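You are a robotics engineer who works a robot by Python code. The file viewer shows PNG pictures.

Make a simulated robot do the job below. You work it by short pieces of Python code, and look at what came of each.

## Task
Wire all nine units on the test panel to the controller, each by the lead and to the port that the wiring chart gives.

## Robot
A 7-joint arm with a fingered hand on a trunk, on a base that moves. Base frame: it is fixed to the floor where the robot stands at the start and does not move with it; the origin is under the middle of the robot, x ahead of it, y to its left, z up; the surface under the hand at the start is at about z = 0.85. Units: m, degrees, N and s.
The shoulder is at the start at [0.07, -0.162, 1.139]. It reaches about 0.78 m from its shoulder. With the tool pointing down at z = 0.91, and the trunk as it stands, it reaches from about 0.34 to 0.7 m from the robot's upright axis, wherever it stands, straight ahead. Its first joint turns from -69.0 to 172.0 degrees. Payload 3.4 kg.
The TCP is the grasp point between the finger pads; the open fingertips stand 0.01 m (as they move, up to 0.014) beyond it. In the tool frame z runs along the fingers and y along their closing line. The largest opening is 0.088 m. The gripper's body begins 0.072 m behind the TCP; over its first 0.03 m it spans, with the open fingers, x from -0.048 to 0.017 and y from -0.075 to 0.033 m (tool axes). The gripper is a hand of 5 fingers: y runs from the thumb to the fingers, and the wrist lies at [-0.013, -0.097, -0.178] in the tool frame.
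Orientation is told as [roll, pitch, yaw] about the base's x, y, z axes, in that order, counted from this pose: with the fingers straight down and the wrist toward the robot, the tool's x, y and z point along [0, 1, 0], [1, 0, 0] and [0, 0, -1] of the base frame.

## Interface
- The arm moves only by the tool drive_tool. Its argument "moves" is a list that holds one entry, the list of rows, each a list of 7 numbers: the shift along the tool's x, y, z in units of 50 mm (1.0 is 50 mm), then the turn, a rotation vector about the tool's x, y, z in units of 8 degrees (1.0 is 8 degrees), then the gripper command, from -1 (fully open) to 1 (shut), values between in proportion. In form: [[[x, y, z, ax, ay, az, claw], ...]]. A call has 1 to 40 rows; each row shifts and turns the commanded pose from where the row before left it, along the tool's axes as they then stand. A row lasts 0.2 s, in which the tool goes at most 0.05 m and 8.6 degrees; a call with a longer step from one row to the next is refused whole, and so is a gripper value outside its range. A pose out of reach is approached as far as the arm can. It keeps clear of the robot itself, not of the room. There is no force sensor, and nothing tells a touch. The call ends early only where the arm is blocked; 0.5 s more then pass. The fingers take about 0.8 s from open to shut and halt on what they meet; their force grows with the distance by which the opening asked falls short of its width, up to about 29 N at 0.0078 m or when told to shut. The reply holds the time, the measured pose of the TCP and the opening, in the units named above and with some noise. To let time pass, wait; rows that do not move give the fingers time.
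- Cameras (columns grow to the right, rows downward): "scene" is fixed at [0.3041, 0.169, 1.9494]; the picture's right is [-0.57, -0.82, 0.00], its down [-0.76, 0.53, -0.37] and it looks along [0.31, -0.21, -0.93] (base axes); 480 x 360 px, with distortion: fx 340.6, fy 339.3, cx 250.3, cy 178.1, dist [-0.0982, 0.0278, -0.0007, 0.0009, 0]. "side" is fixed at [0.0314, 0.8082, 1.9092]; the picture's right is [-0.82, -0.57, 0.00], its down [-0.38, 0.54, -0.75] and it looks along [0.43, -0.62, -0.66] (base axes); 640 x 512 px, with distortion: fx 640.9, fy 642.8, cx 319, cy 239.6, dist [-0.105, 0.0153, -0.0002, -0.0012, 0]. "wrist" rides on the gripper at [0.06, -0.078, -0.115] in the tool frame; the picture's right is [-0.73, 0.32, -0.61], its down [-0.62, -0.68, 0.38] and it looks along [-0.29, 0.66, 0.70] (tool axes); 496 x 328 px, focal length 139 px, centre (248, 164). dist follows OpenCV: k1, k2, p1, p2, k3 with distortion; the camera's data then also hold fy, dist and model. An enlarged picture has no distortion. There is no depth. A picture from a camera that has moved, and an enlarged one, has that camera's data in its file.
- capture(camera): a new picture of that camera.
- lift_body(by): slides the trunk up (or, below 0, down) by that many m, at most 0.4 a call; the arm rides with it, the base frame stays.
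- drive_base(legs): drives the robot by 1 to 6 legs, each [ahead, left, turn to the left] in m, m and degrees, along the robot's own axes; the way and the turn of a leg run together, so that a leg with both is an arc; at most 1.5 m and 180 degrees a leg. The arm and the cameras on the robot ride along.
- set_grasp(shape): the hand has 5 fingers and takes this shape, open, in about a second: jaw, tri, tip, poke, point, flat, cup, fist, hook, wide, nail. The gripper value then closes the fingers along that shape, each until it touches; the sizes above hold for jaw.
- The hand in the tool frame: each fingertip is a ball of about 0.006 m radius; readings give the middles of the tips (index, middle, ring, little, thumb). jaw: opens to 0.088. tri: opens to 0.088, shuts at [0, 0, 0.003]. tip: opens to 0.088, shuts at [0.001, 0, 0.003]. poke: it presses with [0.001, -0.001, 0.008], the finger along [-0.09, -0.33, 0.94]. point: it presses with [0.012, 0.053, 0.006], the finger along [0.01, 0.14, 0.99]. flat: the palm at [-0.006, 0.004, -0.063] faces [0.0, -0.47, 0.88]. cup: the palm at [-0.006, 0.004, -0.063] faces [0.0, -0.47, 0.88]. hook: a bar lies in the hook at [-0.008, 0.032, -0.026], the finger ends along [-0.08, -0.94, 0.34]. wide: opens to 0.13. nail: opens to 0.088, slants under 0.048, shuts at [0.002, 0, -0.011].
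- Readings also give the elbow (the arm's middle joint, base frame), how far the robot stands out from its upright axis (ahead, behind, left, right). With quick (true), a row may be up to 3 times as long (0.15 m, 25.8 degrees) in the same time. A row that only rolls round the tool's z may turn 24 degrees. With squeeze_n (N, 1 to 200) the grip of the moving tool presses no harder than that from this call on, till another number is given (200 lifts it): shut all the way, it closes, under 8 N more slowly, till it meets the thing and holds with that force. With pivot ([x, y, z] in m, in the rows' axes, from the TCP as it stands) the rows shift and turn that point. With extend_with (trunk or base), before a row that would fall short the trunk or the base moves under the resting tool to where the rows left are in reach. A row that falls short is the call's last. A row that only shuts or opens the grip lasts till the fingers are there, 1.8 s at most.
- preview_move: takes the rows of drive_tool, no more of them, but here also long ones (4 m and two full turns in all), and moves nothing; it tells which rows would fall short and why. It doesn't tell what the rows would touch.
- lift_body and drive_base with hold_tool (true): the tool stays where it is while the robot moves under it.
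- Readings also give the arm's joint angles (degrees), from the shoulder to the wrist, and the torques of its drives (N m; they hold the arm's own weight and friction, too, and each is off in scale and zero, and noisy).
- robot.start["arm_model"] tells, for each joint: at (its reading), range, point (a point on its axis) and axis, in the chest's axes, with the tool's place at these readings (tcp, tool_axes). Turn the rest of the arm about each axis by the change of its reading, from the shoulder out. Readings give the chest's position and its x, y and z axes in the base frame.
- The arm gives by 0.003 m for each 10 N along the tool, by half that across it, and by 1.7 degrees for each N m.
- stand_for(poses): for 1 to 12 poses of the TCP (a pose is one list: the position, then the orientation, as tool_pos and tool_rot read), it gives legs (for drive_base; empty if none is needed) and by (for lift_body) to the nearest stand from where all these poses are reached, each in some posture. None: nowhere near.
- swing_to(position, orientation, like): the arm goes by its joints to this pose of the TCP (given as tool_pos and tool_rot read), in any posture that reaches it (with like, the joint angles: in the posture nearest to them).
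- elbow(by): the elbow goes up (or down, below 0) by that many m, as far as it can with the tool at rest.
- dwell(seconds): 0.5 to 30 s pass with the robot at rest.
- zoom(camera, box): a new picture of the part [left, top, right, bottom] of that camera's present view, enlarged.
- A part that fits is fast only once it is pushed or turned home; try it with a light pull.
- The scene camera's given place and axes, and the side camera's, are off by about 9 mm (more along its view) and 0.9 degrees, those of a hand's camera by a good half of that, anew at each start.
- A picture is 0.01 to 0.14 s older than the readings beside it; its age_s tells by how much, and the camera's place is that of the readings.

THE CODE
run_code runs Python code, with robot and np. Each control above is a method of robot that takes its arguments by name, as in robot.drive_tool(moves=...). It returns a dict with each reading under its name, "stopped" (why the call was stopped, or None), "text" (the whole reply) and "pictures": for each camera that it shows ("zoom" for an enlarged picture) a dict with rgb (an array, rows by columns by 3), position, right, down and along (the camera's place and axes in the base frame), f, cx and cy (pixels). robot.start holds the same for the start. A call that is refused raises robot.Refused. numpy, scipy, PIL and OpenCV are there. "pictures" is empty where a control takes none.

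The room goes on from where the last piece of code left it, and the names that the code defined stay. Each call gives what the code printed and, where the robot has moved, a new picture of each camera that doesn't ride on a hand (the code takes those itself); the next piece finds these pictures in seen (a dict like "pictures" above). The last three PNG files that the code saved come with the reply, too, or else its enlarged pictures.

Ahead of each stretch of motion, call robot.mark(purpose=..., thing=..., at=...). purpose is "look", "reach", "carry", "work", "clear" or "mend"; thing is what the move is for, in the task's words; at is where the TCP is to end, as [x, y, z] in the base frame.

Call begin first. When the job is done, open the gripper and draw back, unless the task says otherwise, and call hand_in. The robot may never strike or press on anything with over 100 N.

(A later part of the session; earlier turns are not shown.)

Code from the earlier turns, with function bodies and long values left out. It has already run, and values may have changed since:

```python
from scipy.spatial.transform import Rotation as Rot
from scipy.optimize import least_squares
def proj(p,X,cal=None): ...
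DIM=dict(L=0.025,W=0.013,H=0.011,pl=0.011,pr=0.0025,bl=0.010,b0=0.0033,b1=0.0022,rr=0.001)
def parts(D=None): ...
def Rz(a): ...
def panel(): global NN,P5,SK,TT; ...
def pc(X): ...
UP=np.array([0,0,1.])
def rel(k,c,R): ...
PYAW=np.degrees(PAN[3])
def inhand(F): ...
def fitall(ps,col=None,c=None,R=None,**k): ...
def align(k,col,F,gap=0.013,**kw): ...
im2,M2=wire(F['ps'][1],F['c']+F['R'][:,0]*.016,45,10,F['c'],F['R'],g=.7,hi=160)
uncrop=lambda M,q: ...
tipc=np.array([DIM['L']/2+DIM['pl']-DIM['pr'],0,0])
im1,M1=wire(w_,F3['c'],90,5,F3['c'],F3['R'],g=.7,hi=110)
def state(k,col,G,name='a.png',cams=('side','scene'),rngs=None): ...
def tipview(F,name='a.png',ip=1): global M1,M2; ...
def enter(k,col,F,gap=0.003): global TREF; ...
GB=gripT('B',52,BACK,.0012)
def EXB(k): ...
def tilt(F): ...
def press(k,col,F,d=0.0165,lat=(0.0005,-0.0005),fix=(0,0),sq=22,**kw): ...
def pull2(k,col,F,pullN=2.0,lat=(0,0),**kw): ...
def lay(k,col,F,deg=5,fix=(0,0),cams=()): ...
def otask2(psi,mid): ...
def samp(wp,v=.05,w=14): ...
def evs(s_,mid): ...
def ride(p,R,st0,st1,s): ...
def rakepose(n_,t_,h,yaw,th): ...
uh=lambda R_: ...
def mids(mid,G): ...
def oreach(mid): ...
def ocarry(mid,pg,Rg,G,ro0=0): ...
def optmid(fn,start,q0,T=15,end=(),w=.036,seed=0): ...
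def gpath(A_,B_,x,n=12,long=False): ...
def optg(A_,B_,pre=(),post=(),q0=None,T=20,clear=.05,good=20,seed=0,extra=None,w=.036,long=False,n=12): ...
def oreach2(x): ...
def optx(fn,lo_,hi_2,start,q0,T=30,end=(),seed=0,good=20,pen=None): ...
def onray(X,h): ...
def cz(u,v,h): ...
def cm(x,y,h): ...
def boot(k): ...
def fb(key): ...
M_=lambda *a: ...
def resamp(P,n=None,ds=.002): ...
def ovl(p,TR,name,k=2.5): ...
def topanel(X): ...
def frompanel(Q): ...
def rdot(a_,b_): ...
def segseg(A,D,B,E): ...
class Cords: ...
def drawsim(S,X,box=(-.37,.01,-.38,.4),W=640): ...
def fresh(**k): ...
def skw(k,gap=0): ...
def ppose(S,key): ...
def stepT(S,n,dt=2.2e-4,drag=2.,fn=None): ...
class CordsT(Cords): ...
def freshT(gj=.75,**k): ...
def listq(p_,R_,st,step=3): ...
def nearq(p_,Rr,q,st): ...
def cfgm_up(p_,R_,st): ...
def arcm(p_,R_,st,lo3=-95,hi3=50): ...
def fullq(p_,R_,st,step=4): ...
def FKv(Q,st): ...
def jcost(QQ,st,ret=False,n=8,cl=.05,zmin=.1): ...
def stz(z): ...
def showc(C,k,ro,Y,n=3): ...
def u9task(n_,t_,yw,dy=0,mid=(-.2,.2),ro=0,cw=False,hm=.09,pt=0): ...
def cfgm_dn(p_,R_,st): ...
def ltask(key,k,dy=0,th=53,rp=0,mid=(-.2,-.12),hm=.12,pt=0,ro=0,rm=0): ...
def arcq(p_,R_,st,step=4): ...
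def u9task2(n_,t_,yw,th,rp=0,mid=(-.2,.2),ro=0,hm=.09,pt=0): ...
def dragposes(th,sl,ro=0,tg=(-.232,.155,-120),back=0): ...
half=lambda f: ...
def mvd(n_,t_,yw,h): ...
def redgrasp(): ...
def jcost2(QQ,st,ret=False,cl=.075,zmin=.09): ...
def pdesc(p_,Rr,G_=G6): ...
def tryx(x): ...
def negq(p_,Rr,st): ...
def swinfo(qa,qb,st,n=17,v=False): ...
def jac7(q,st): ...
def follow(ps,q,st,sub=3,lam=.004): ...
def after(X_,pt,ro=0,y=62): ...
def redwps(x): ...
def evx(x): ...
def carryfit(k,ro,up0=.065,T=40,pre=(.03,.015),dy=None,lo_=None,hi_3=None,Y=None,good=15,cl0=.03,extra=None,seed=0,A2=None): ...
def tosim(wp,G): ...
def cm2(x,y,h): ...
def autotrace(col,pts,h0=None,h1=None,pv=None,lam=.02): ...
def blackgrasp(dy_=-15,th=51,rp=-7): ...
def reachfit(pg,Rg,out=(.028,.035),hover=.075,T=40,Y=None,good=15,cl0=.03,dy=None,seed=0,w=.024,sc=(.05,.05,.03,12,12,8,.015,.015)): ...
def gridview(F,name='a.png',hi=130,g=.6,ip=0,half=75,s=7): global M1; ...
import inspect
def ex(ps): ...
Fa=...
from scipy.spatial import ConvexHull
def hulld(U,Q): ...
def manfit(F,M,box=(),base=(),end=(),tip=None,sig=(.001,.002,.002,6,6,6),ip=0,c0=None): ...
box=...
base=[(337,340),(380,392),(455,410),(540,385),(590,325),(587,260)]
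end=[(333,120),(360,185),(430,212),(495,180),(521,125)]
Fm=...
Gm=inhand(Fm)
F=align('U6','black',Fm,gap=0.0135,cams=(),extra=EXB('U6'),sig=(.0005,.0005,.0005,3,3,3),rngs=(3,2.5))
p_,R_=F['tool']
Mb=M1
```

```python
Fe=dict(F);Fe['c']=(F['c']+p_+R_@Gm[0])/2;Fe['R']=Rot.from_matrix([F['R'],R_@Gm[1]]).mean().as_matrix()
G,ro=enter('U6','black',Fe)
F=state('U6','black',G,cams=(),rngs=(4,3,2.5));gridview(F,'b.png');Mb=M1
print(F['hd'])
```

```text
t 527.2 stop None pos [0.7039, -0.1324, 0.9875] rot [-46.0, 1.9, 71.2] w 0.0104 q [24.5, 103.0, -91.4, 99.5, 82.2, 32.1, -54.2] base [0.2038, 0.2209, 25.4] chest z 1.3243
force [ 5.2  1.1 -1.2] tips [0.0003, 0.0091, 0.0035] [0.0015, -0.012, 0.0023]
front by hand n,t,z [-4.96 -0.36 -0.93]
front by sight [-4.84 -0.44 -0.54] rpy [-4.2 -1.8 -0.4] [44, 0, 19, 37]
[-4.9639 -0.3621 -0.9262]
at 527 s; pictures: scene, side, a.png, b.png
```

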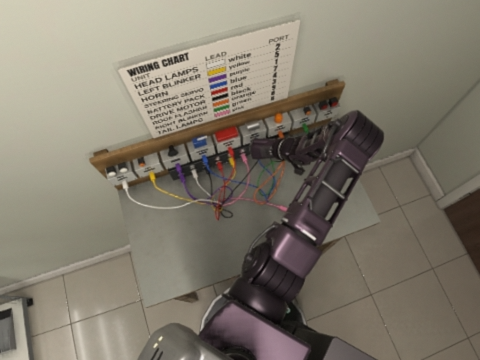

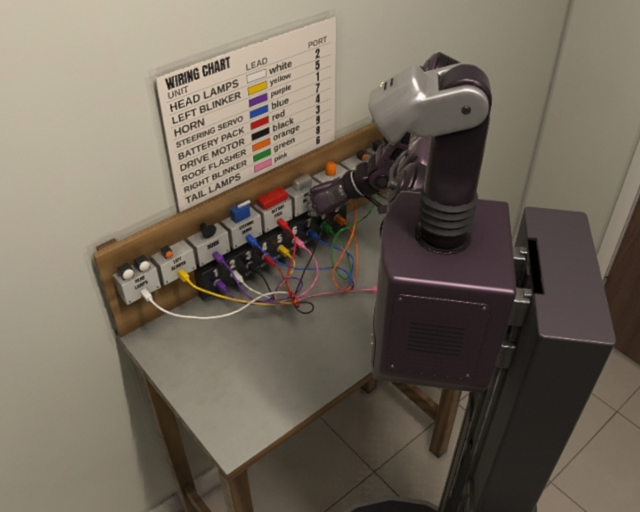

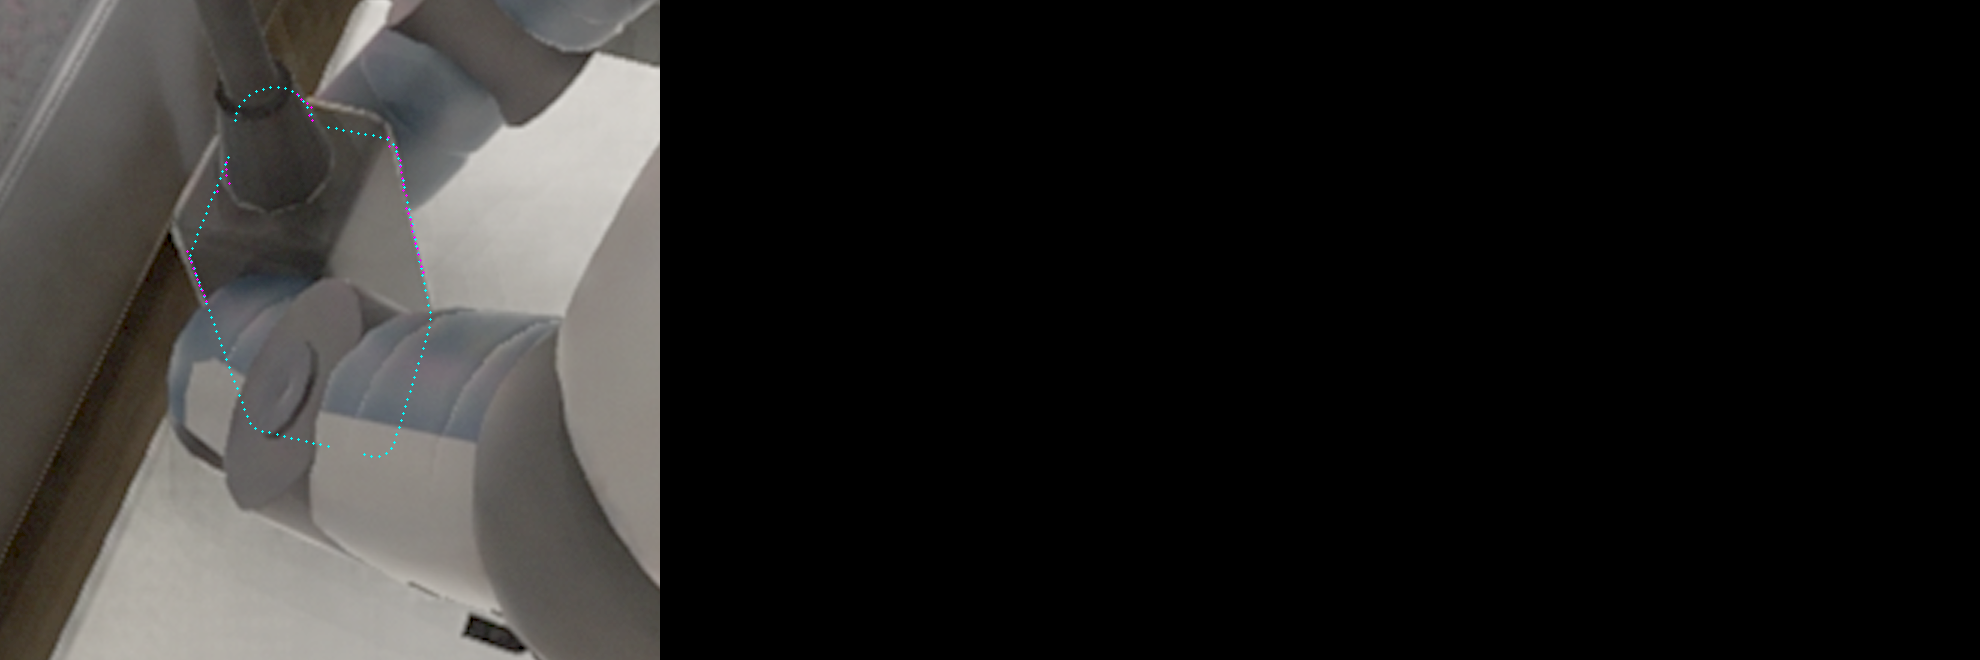

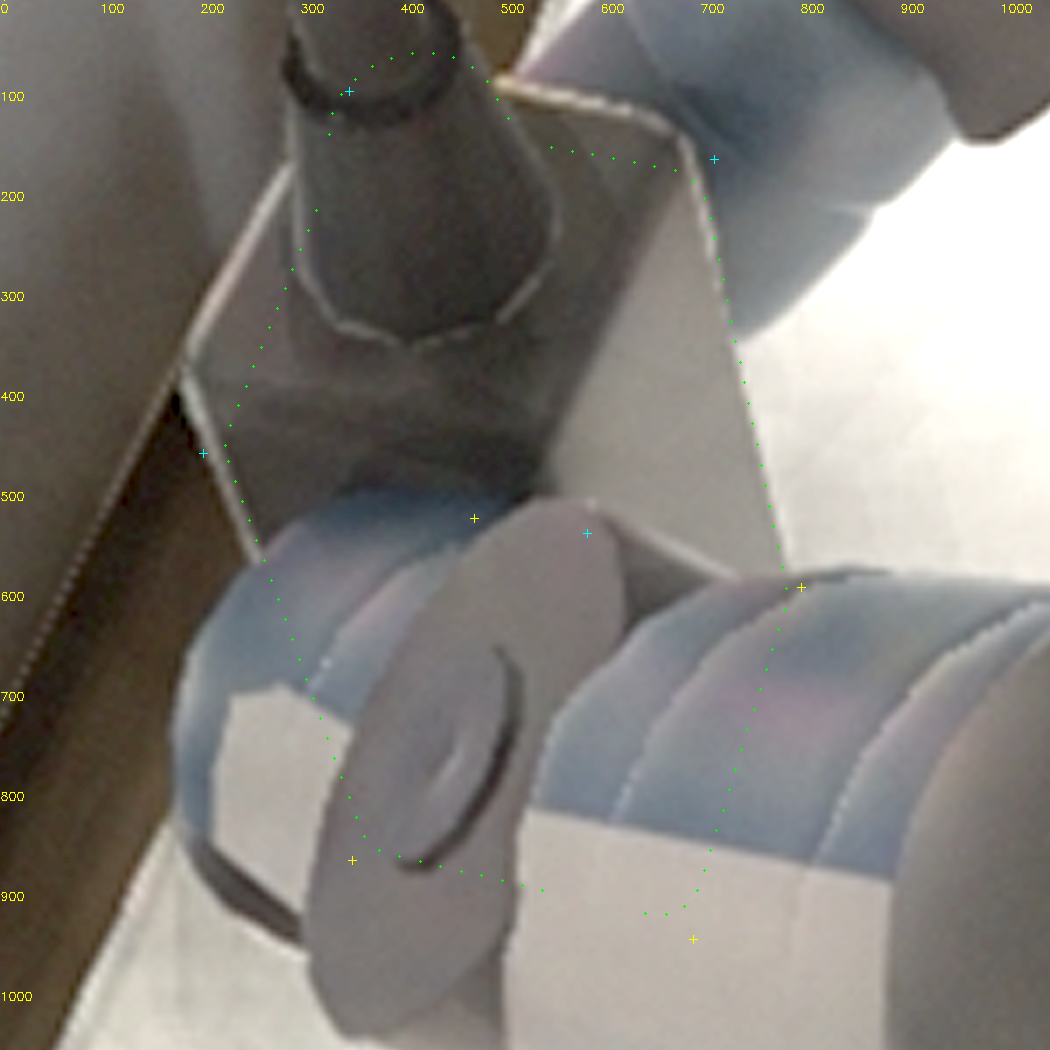

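```python
box=[(275,180),(235,255),(195,330),(185,365),(190,390),(220,470),(255,555),(500,82),(560,95),(620,108),(665,125),(690,160),(712,240),(735,335),(760,460),(785,570)]
base=[(298,265),(335,325),(405,345),(495,320),(553,255),(557,200)];end=[(283,60),(310,108),(370,127),(430,105),(465,45)]
def rep(k,F):
    F['d']=(pc(F['c']+F['R'][:,0]*DIM['L']/2)-pc(SK[k]))*1e3;F['rpy']=Rot.from_matrix(Rz(-PYAW)@F['R']).as_euler('xyz',degrees=True);G2=inhand(F)
    print('front',F['d'].round(2));rel(k,F['c'],F['R']);print('vs usual',((G2[0]-GB[0])@GB[1]*1e3).round(1),Rot.from_matrix(GB[1].T@G2[1]).as_euler('xyz',degrees=True).round(1))
Fm=manfit(F,Mb,box,base,end,sig=(.003,.003,.003,8,8,8));rep('U6',Fm)
gridview(Fm,'a.png')
```

```text
res [ 0.1  0.  -0.1 -0.3 -0.1  0.1 -0.  -0.7 -0.2  0.3 -0.1 -0.   0.3  0.4 -0.4  0.4  0.8  0.2 -0.7 -1.  -0.2  0.2  0.7 -0.1  0.3  0.6  1.1] sd [0.56 0.36 0.21 1.04 0.28 0.41]
front [-6.89 -1.23 -1.09]
tip rel. socket n,t,z mm [ 2.9 -1.2 -0.6] roll,pitch,yaw [ 2.1 -2.9 -0.2]
vs usual [-0.7  0.4  0.1] [ 3.7 -8.9  3.4]
at 527 s; pictures: a.png
```

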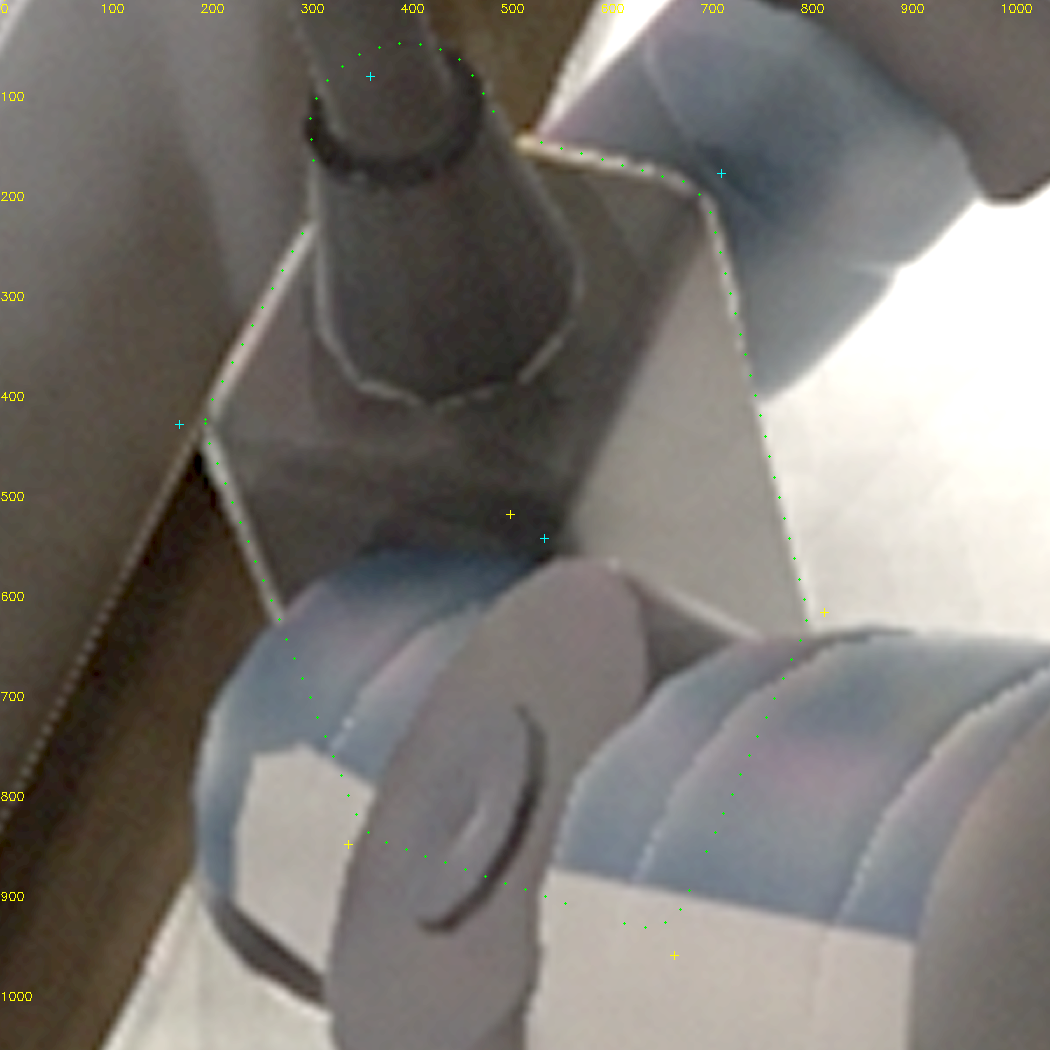

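```python
def manfit(F,M,box=(),base=(),end=(),tip=None,hole=None,sig=(.003,.003,.003,8,8,8),ip=0):
    p=F['ps'][ip];Ps=parts();c,R=F['c'],F['R'];sg=np.r_[sig[:3],np.radians(sig[3:])];U=lambda Q:np.array([uncrop(M,q) for q in Q])
    sets=[(Ps[0],U(box))]+([(Ps[2][:32],U(base))] if len(base) else [])+([(Ps[2][32:],U(end))] if len(end) else [])
    f=lambda x:(c+R@x[:3],R@Rot.from_rotvec(x[3:]).as_matrix())
    def rs(x):
        cc,RR=f(x);o=[hulld(proj(p,cc+X@RR.T),Q)/1. for X,Q in sets]
        if tip is not None:o.append((proj(tip[0],cc+RR@tipc)-tip[1])/.5)
        if hole:o.append((pc(cc+RR@tipc)-pc(SK[hole]))[1:]/.0003)
        return np.concatenate(o+[x/sg])
    s=least_squares(rs,np.zeros(6),x_scale=sg);print('res',s.fun[:-6].round(1))
    o=dict(F);o['c'],o['R']=f(s.x);return o
Fm=manfit(F,Mb,box,base,end,hole='U6');rep('U6',Fm);print(tilt(Fm)*1e3)
fix=-np.clip(tilt(Fm)*.8,-.002,.002)
F=lay('U6','black',Fm,5,fix);gridview(F,'a.png');Mb=M1
```

```text
res [ 0.1  0.2  0.4 -0.2 -0.5 -0.3 -0.6 -0.4 -0.2  0.1 -0.4 -0.2  0.3  0.3 -0.3  0.   0.7 -0.  -1.  -1.3 -0.5  0.1  0.6  0.2  0.7  1.   1.  -0.5 -0.3]
front [-8.07 -0.26 -0.5 ]
tip rel. socket n,t,z mm [ 1.71 -0.12  0.04] roll,pitch,yaw [ 0.6 -3.1 -0.8]
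vs usual [-1.9 -0.5  0.5] [ 2.2 -9.1  2.8]
[-0.6347 -1.909 ]
t 528.0 stop None pos [0.7044, -0.1323, 0.9892] rot [-50.8, 1.6, 71.7] w 0.0119 q [25.0, 102.1, -94.1, 100.0, 86.6, 37.7, -62.0] base [0.2039, 0.2209, 25.4] chest z 1.3242
force [ 4.2  0.7 -0.9]
front by hand n,t,z [-7.5   0.68  0.86]
front by sight [-5.97  0.28  0.46] rpy [-2.2 -1.4 -2.9] [88, 0, 36, 68]
vs usual [-0.5 -0.5  0.5] [-0.6 -2.5  0.3]
at 528 s; pictures: scene, side, b.png, a.png
```

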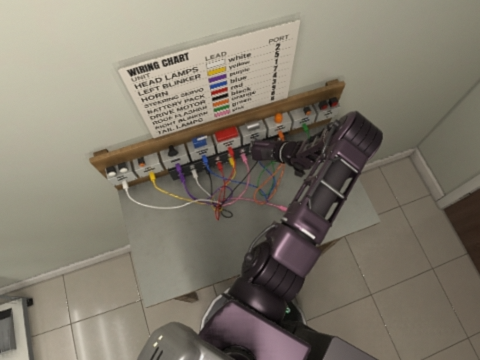

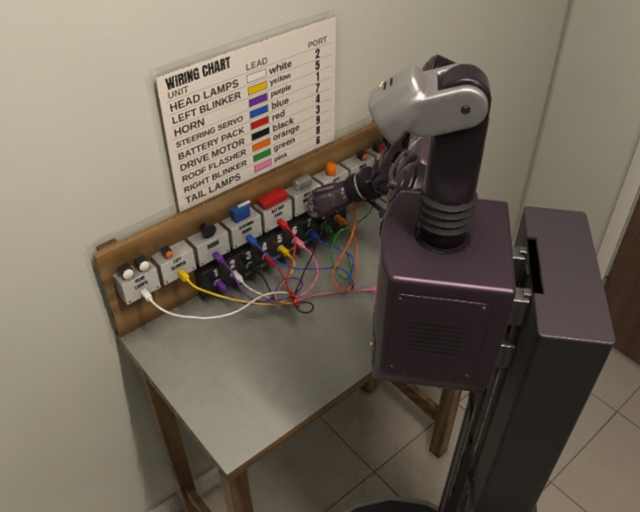

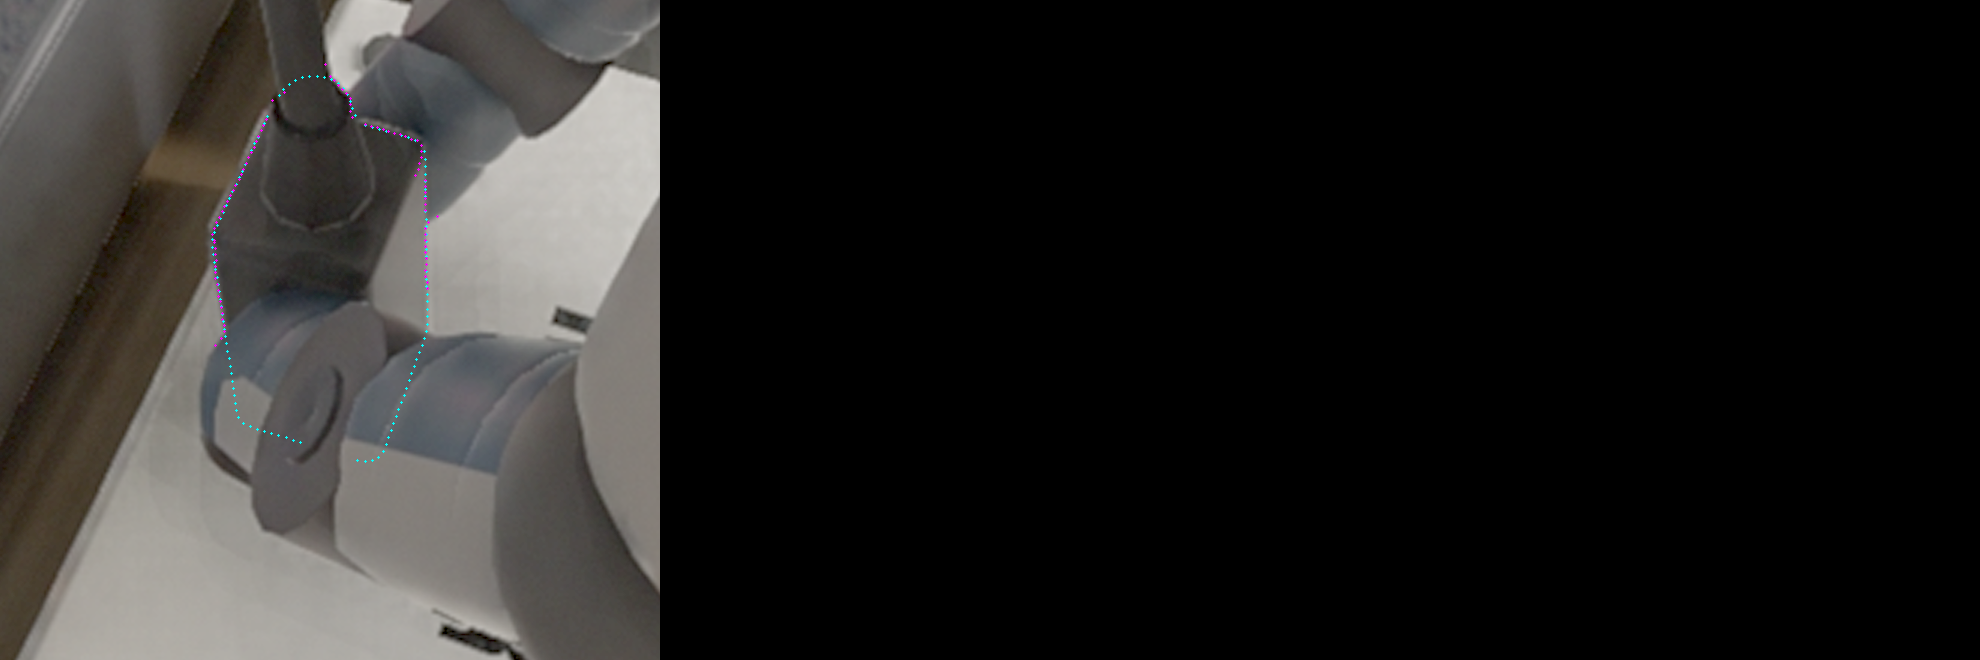

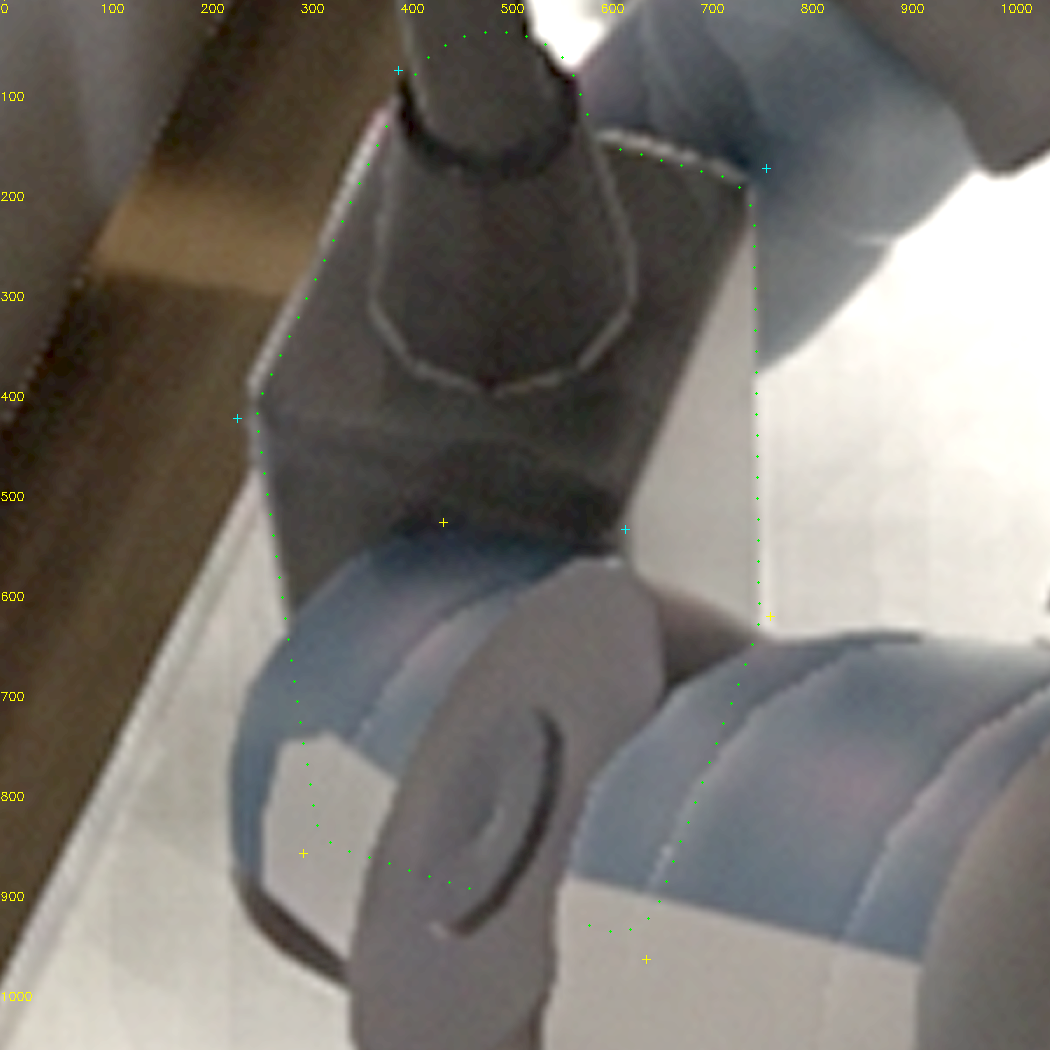

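```python
box=[(378,120),(340,200),(295,290),(250,380),(240,410),(250,480),(268,570),(600,135),(660,148),(720,172),(741,195),(745,300),(746,450),(748,600)]
base=[(362,305),(405,368),(480,392),(565,368),(618,310),(620,255)];end=[(385,100),(410,155),(480,180),(545,155),(570,100)]
Fm=manfit(F,Mb,box,base,end,hole='U6');rep('U6',Fm);print(tilt(Fm)*1e3)
if abs(Fm['rpy'][1:]).max()<4.5:
    fix=-np.clip(tilt(Fm)*.8,-.002,.002);print(fix)
    F=press('U6','black',Fm,d=0.0065,fix=fix,lat=(0.0003,-0.0004),cams=(),name='c.png');gridview(F,'a.png');Mb=M1
```

```text
res [-0.7 -0.8 -0.5 -0.2  0.2  0.2 -0.2  0.   0.6 -0.1  0.1 -0.2 -0.3 -0.1  0.4 -0.4 -0.8 -1.2 -0.3 -0.2  1.   0.5  0.6  0.8  0.7 -0.5 -0.1]
front [-6.69 -0.27 -0.11]
tip rel. socket n,t,z mm [ 3.11 -0.09  0.01] roll,pitch,yaw [-1.  -0.7 -1. ]
vs usual [-1.3 -0.4  0.1] [ 0.5 -1.9  2.2]
[-0.7335 -0.4161]
[0.0006 0.0003]
t 529.0 stop None pos [0.7067, -0.1343, 0.9894] rot [-50.7, 1.5, 71.7] w 0.0087 q [25.0, 101.9, -93.5, 98.9, 85.4, 37.0, -60.2] base [0.2038, 0.2209, 25.4] chest z 1.3257
force [12.   1.9 -2.3] tips [0.0003, 0.0091, 0.0035] [0.0008, -0.0114, 0.0005]
front by hand n,t,z [-3.78 -0.05  1.01]
front by sight [-3.67  0.27  0.95] rpy [-1.7  0.1 -4.1] [89, 0, 39, 69]
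pinch in plug frame [-3.8 -0.1  1.1]
at 529 s; pictures: scene, side, c.png, a.png
```

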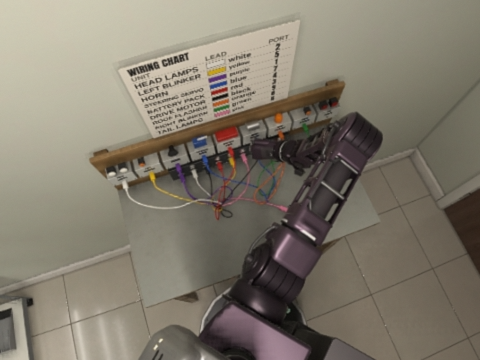

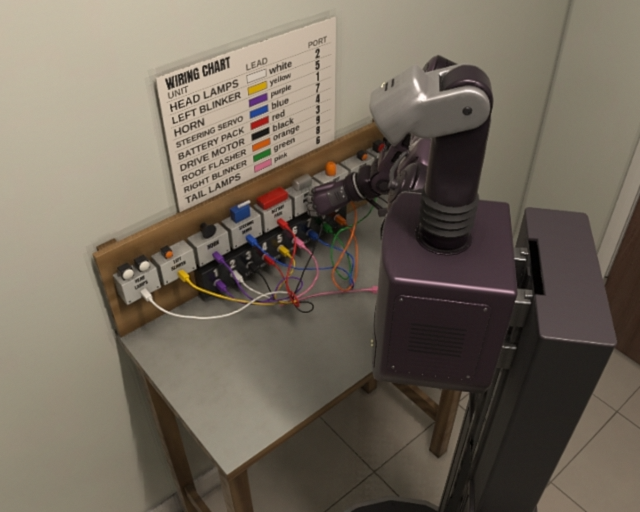

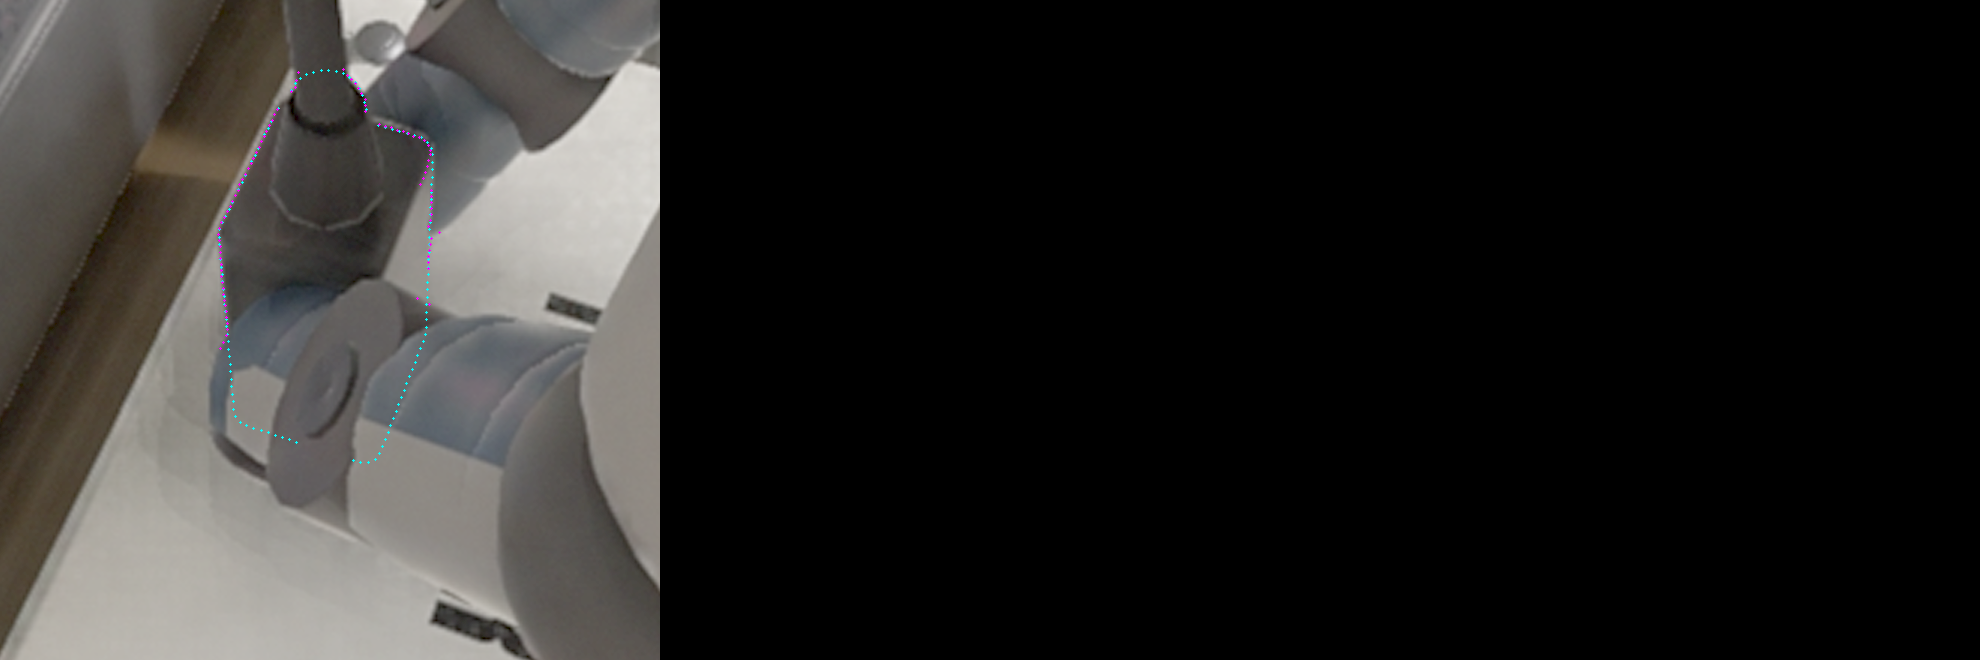

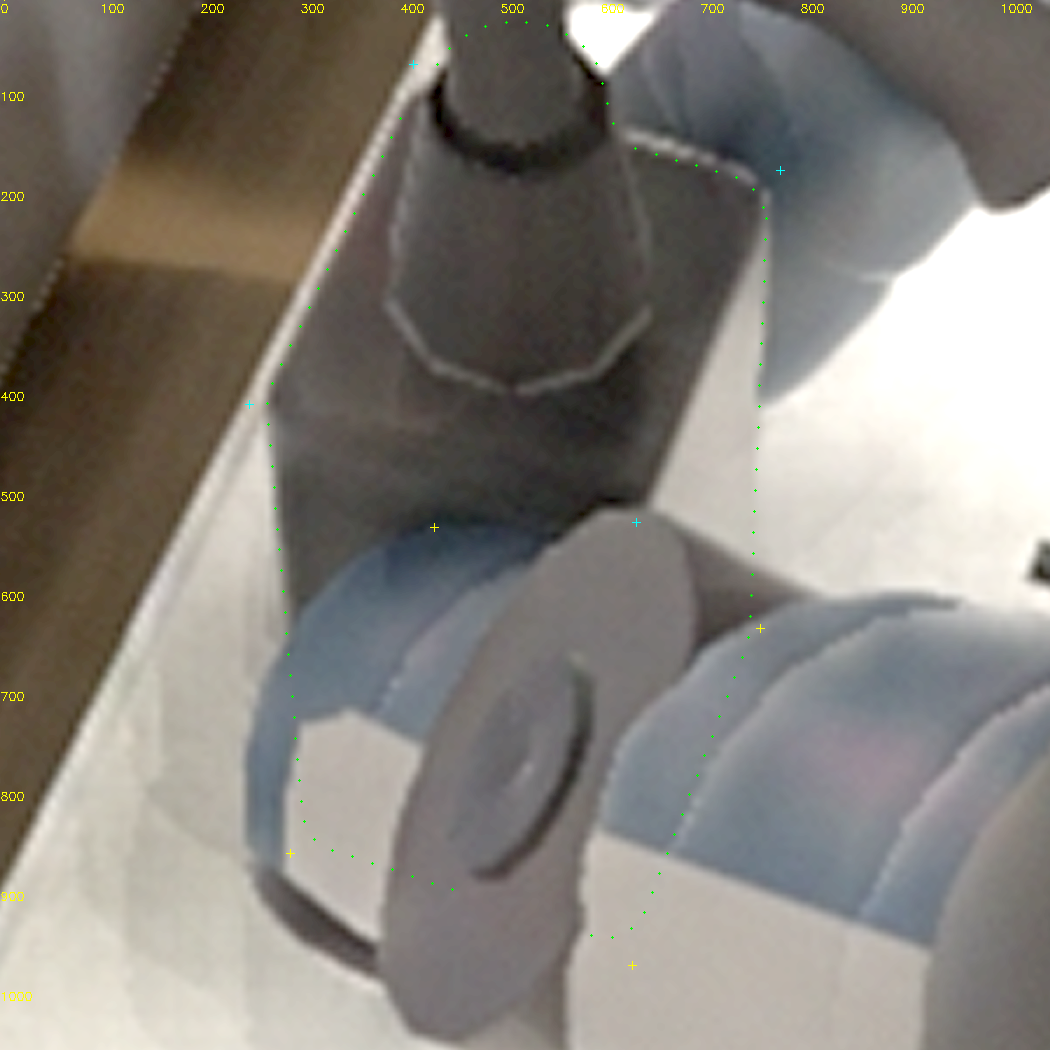

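```python
box=[(395,115),(350,205),(305,300),(262,385),(254,420),(262,500),(276,590),(620,133),(680,148),(735,170),(756,200),(754,300),(748,400),(744,500)]
base=[(378,302),(422,370),(500,393),(585,375),(637,315),(638,260)];end=[(415,100),(440,152),(505,176),(570,152),(598,100)]
Fm=manfit(F,Mb,box,base,end,hole='U6');rep('U6',Fm);print(tilt(Fm)*1e3)
if abs(Fm['rpy'][1:]).max()<5:
    fix=-np.clip(tilt(Fm)*1.1,-.0025,.0025);print(fix)
    F=press('U6','black',Fm,d=0.0078,fix=fix,lat=(0.0003,-0.0004),cams=(),name='c.png');gridview(F,'a.png');Mb=M1
```

```text
res [-1.2 -0.8 -0.7 -0.2  0.4  0.4 -0.4  0.5  0.9  0.3 -0.1 -0.1 -0.3 -0.1  0.5  0.2 -0.5 -0.2  0.  -0.3  0.9  0.5  0.3 -0.   0.4 -0.5  0.6]
front [-4.72 -0.33  0.36]
tip rel. socket n,t,z mm [ 5.07 -0.09  0.11] roll,pitch,yaw [-1.6  1.5 -1.4]
vs usual [-2.2 -0.1 -0.1] [-0.1  0.1  1.8]
[-0.9585  1.0277]
[ 0.0011 -0.0011]
t 530.1 stop None pos [0.7118, -0.1351, 0.9891] rot [-50.7, 1.5, 71.8] w 0.0085 q [25.0, 101.2, -92.8, 97.2, 83.9, 36.3, -58.2] base [0.2039, 0.2209, 25.4] chest z 1.3239
force [17.7  2.7 -2.6] tips [0.0003, 0.0091, 0.0035] [0.0008, -0.0114, 0.0005]
front by hand n,t,z [-0.04  0.48 -0.33]
front by sight [0.95 0.28 0.89] rpy [-2.5 -2.1 -2.4] [78, 0, 36, 63]
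pinch in plug frame [-3.7 -0.4  1.1]
at 530 s; pictures: scene, side, c.png, a.png
```

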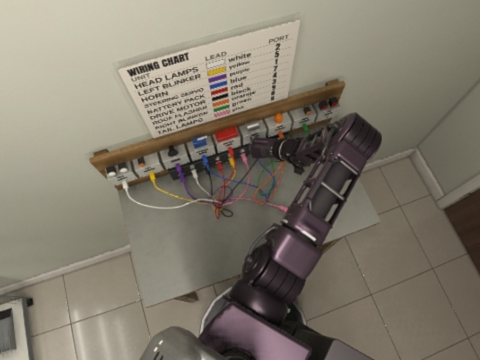

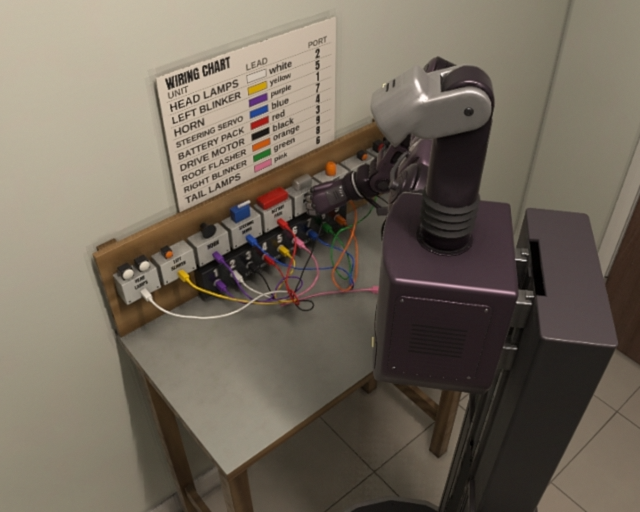

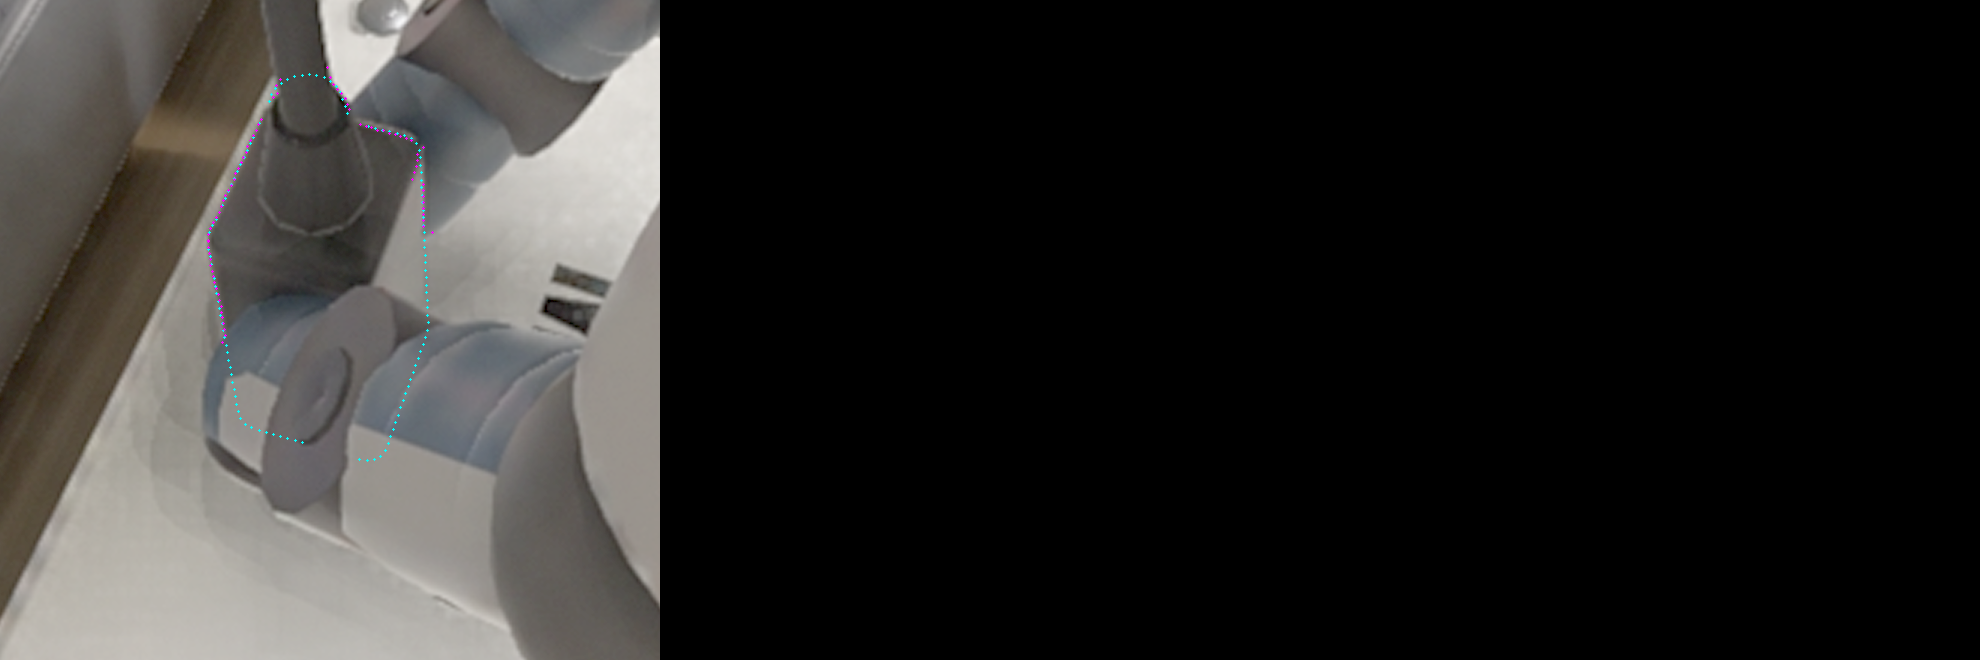

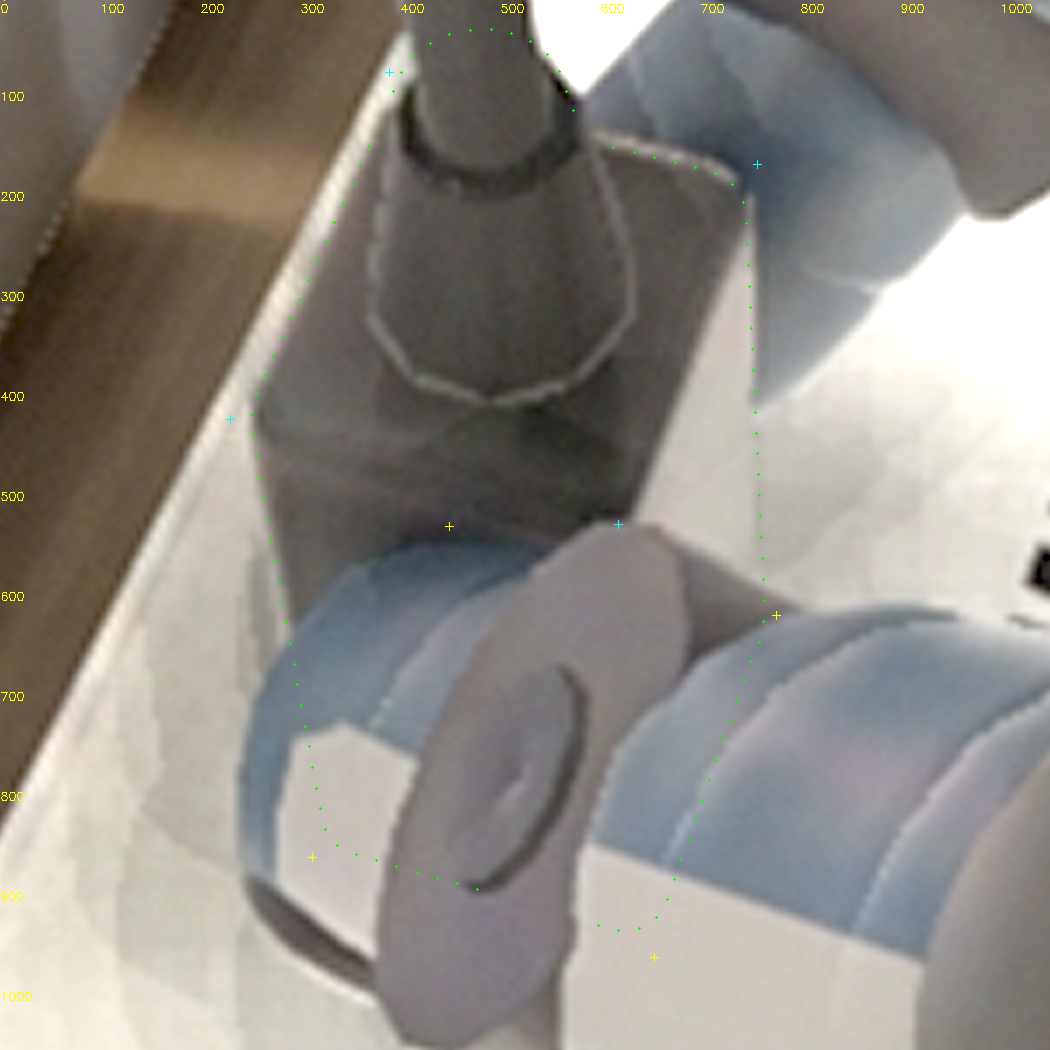

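```python
box=[(365,135),(322,220),(283,310),(245,395),(239,430),(252,510),(272,600),(595,136),(660,150),(715,170),(736,205),(740,300),(744,400),(748,500)]
base=[(358,315),(403,378),(480,402),(565,385),(618,322),(620,265)];end=[(385,120),(410,173),(478,198),(545,173),(570,120)]
Fm=manfit(F,Mb,box,base,end,hole='U6');rep('U6',Fm);print(tilt(Fm)*1e3);Fm['f']=F['f']
if Fm['d'][0]>-1.2:
    F=pull2('U6','black',Fm,pullN=3.0,lat=(-.0015,.0005),cams=(),rngs=(4,3,2.5));gridview(F,'b.png');Mb=M1
```

```text
res [-0.8 -0.1 -0.1  0.   0.1  0.1 -0.5  0.   0.6 -0.  -0.7 -0.5 -0.   0.4  0.5 -0.5 -1.1 -0.4 -0.2 -0.2  0.6  0.4  0.5  0.8  0.7 -0.6  0.1]
front [-1.02 -0.03  0.09]
tip rel. socket n,t,z mm [ 8.78 -0.22  0.01] roll,pitch,yaw [-2.4  0.5  1.1]
vs usual [-3.2 -0.2  0.1] [-1.  -1.   4.2]
[0.4537 0.3163]
t 531.1 stop None pos [0.7097, -0.1338, 0.9885] rot [-50.9, 1.5, 71.7] w 0.008 q [24.9, 101.8, -93.6, 99.2, 86.2, 37.5, -61.3] base [0.2041, 0.2208, 25.4] chest z 1.3245
pull force [-1.9 -0.7 -0.2]
front by hand n,t,z [-0.46  1.36  2.15]
front by sight [-0.35  0.67  1.44] rpy [-8.7  5.1  1.4] [14, 0, 4, 13]
at 531 s; pictures: scene, side, a.png, b.png
```

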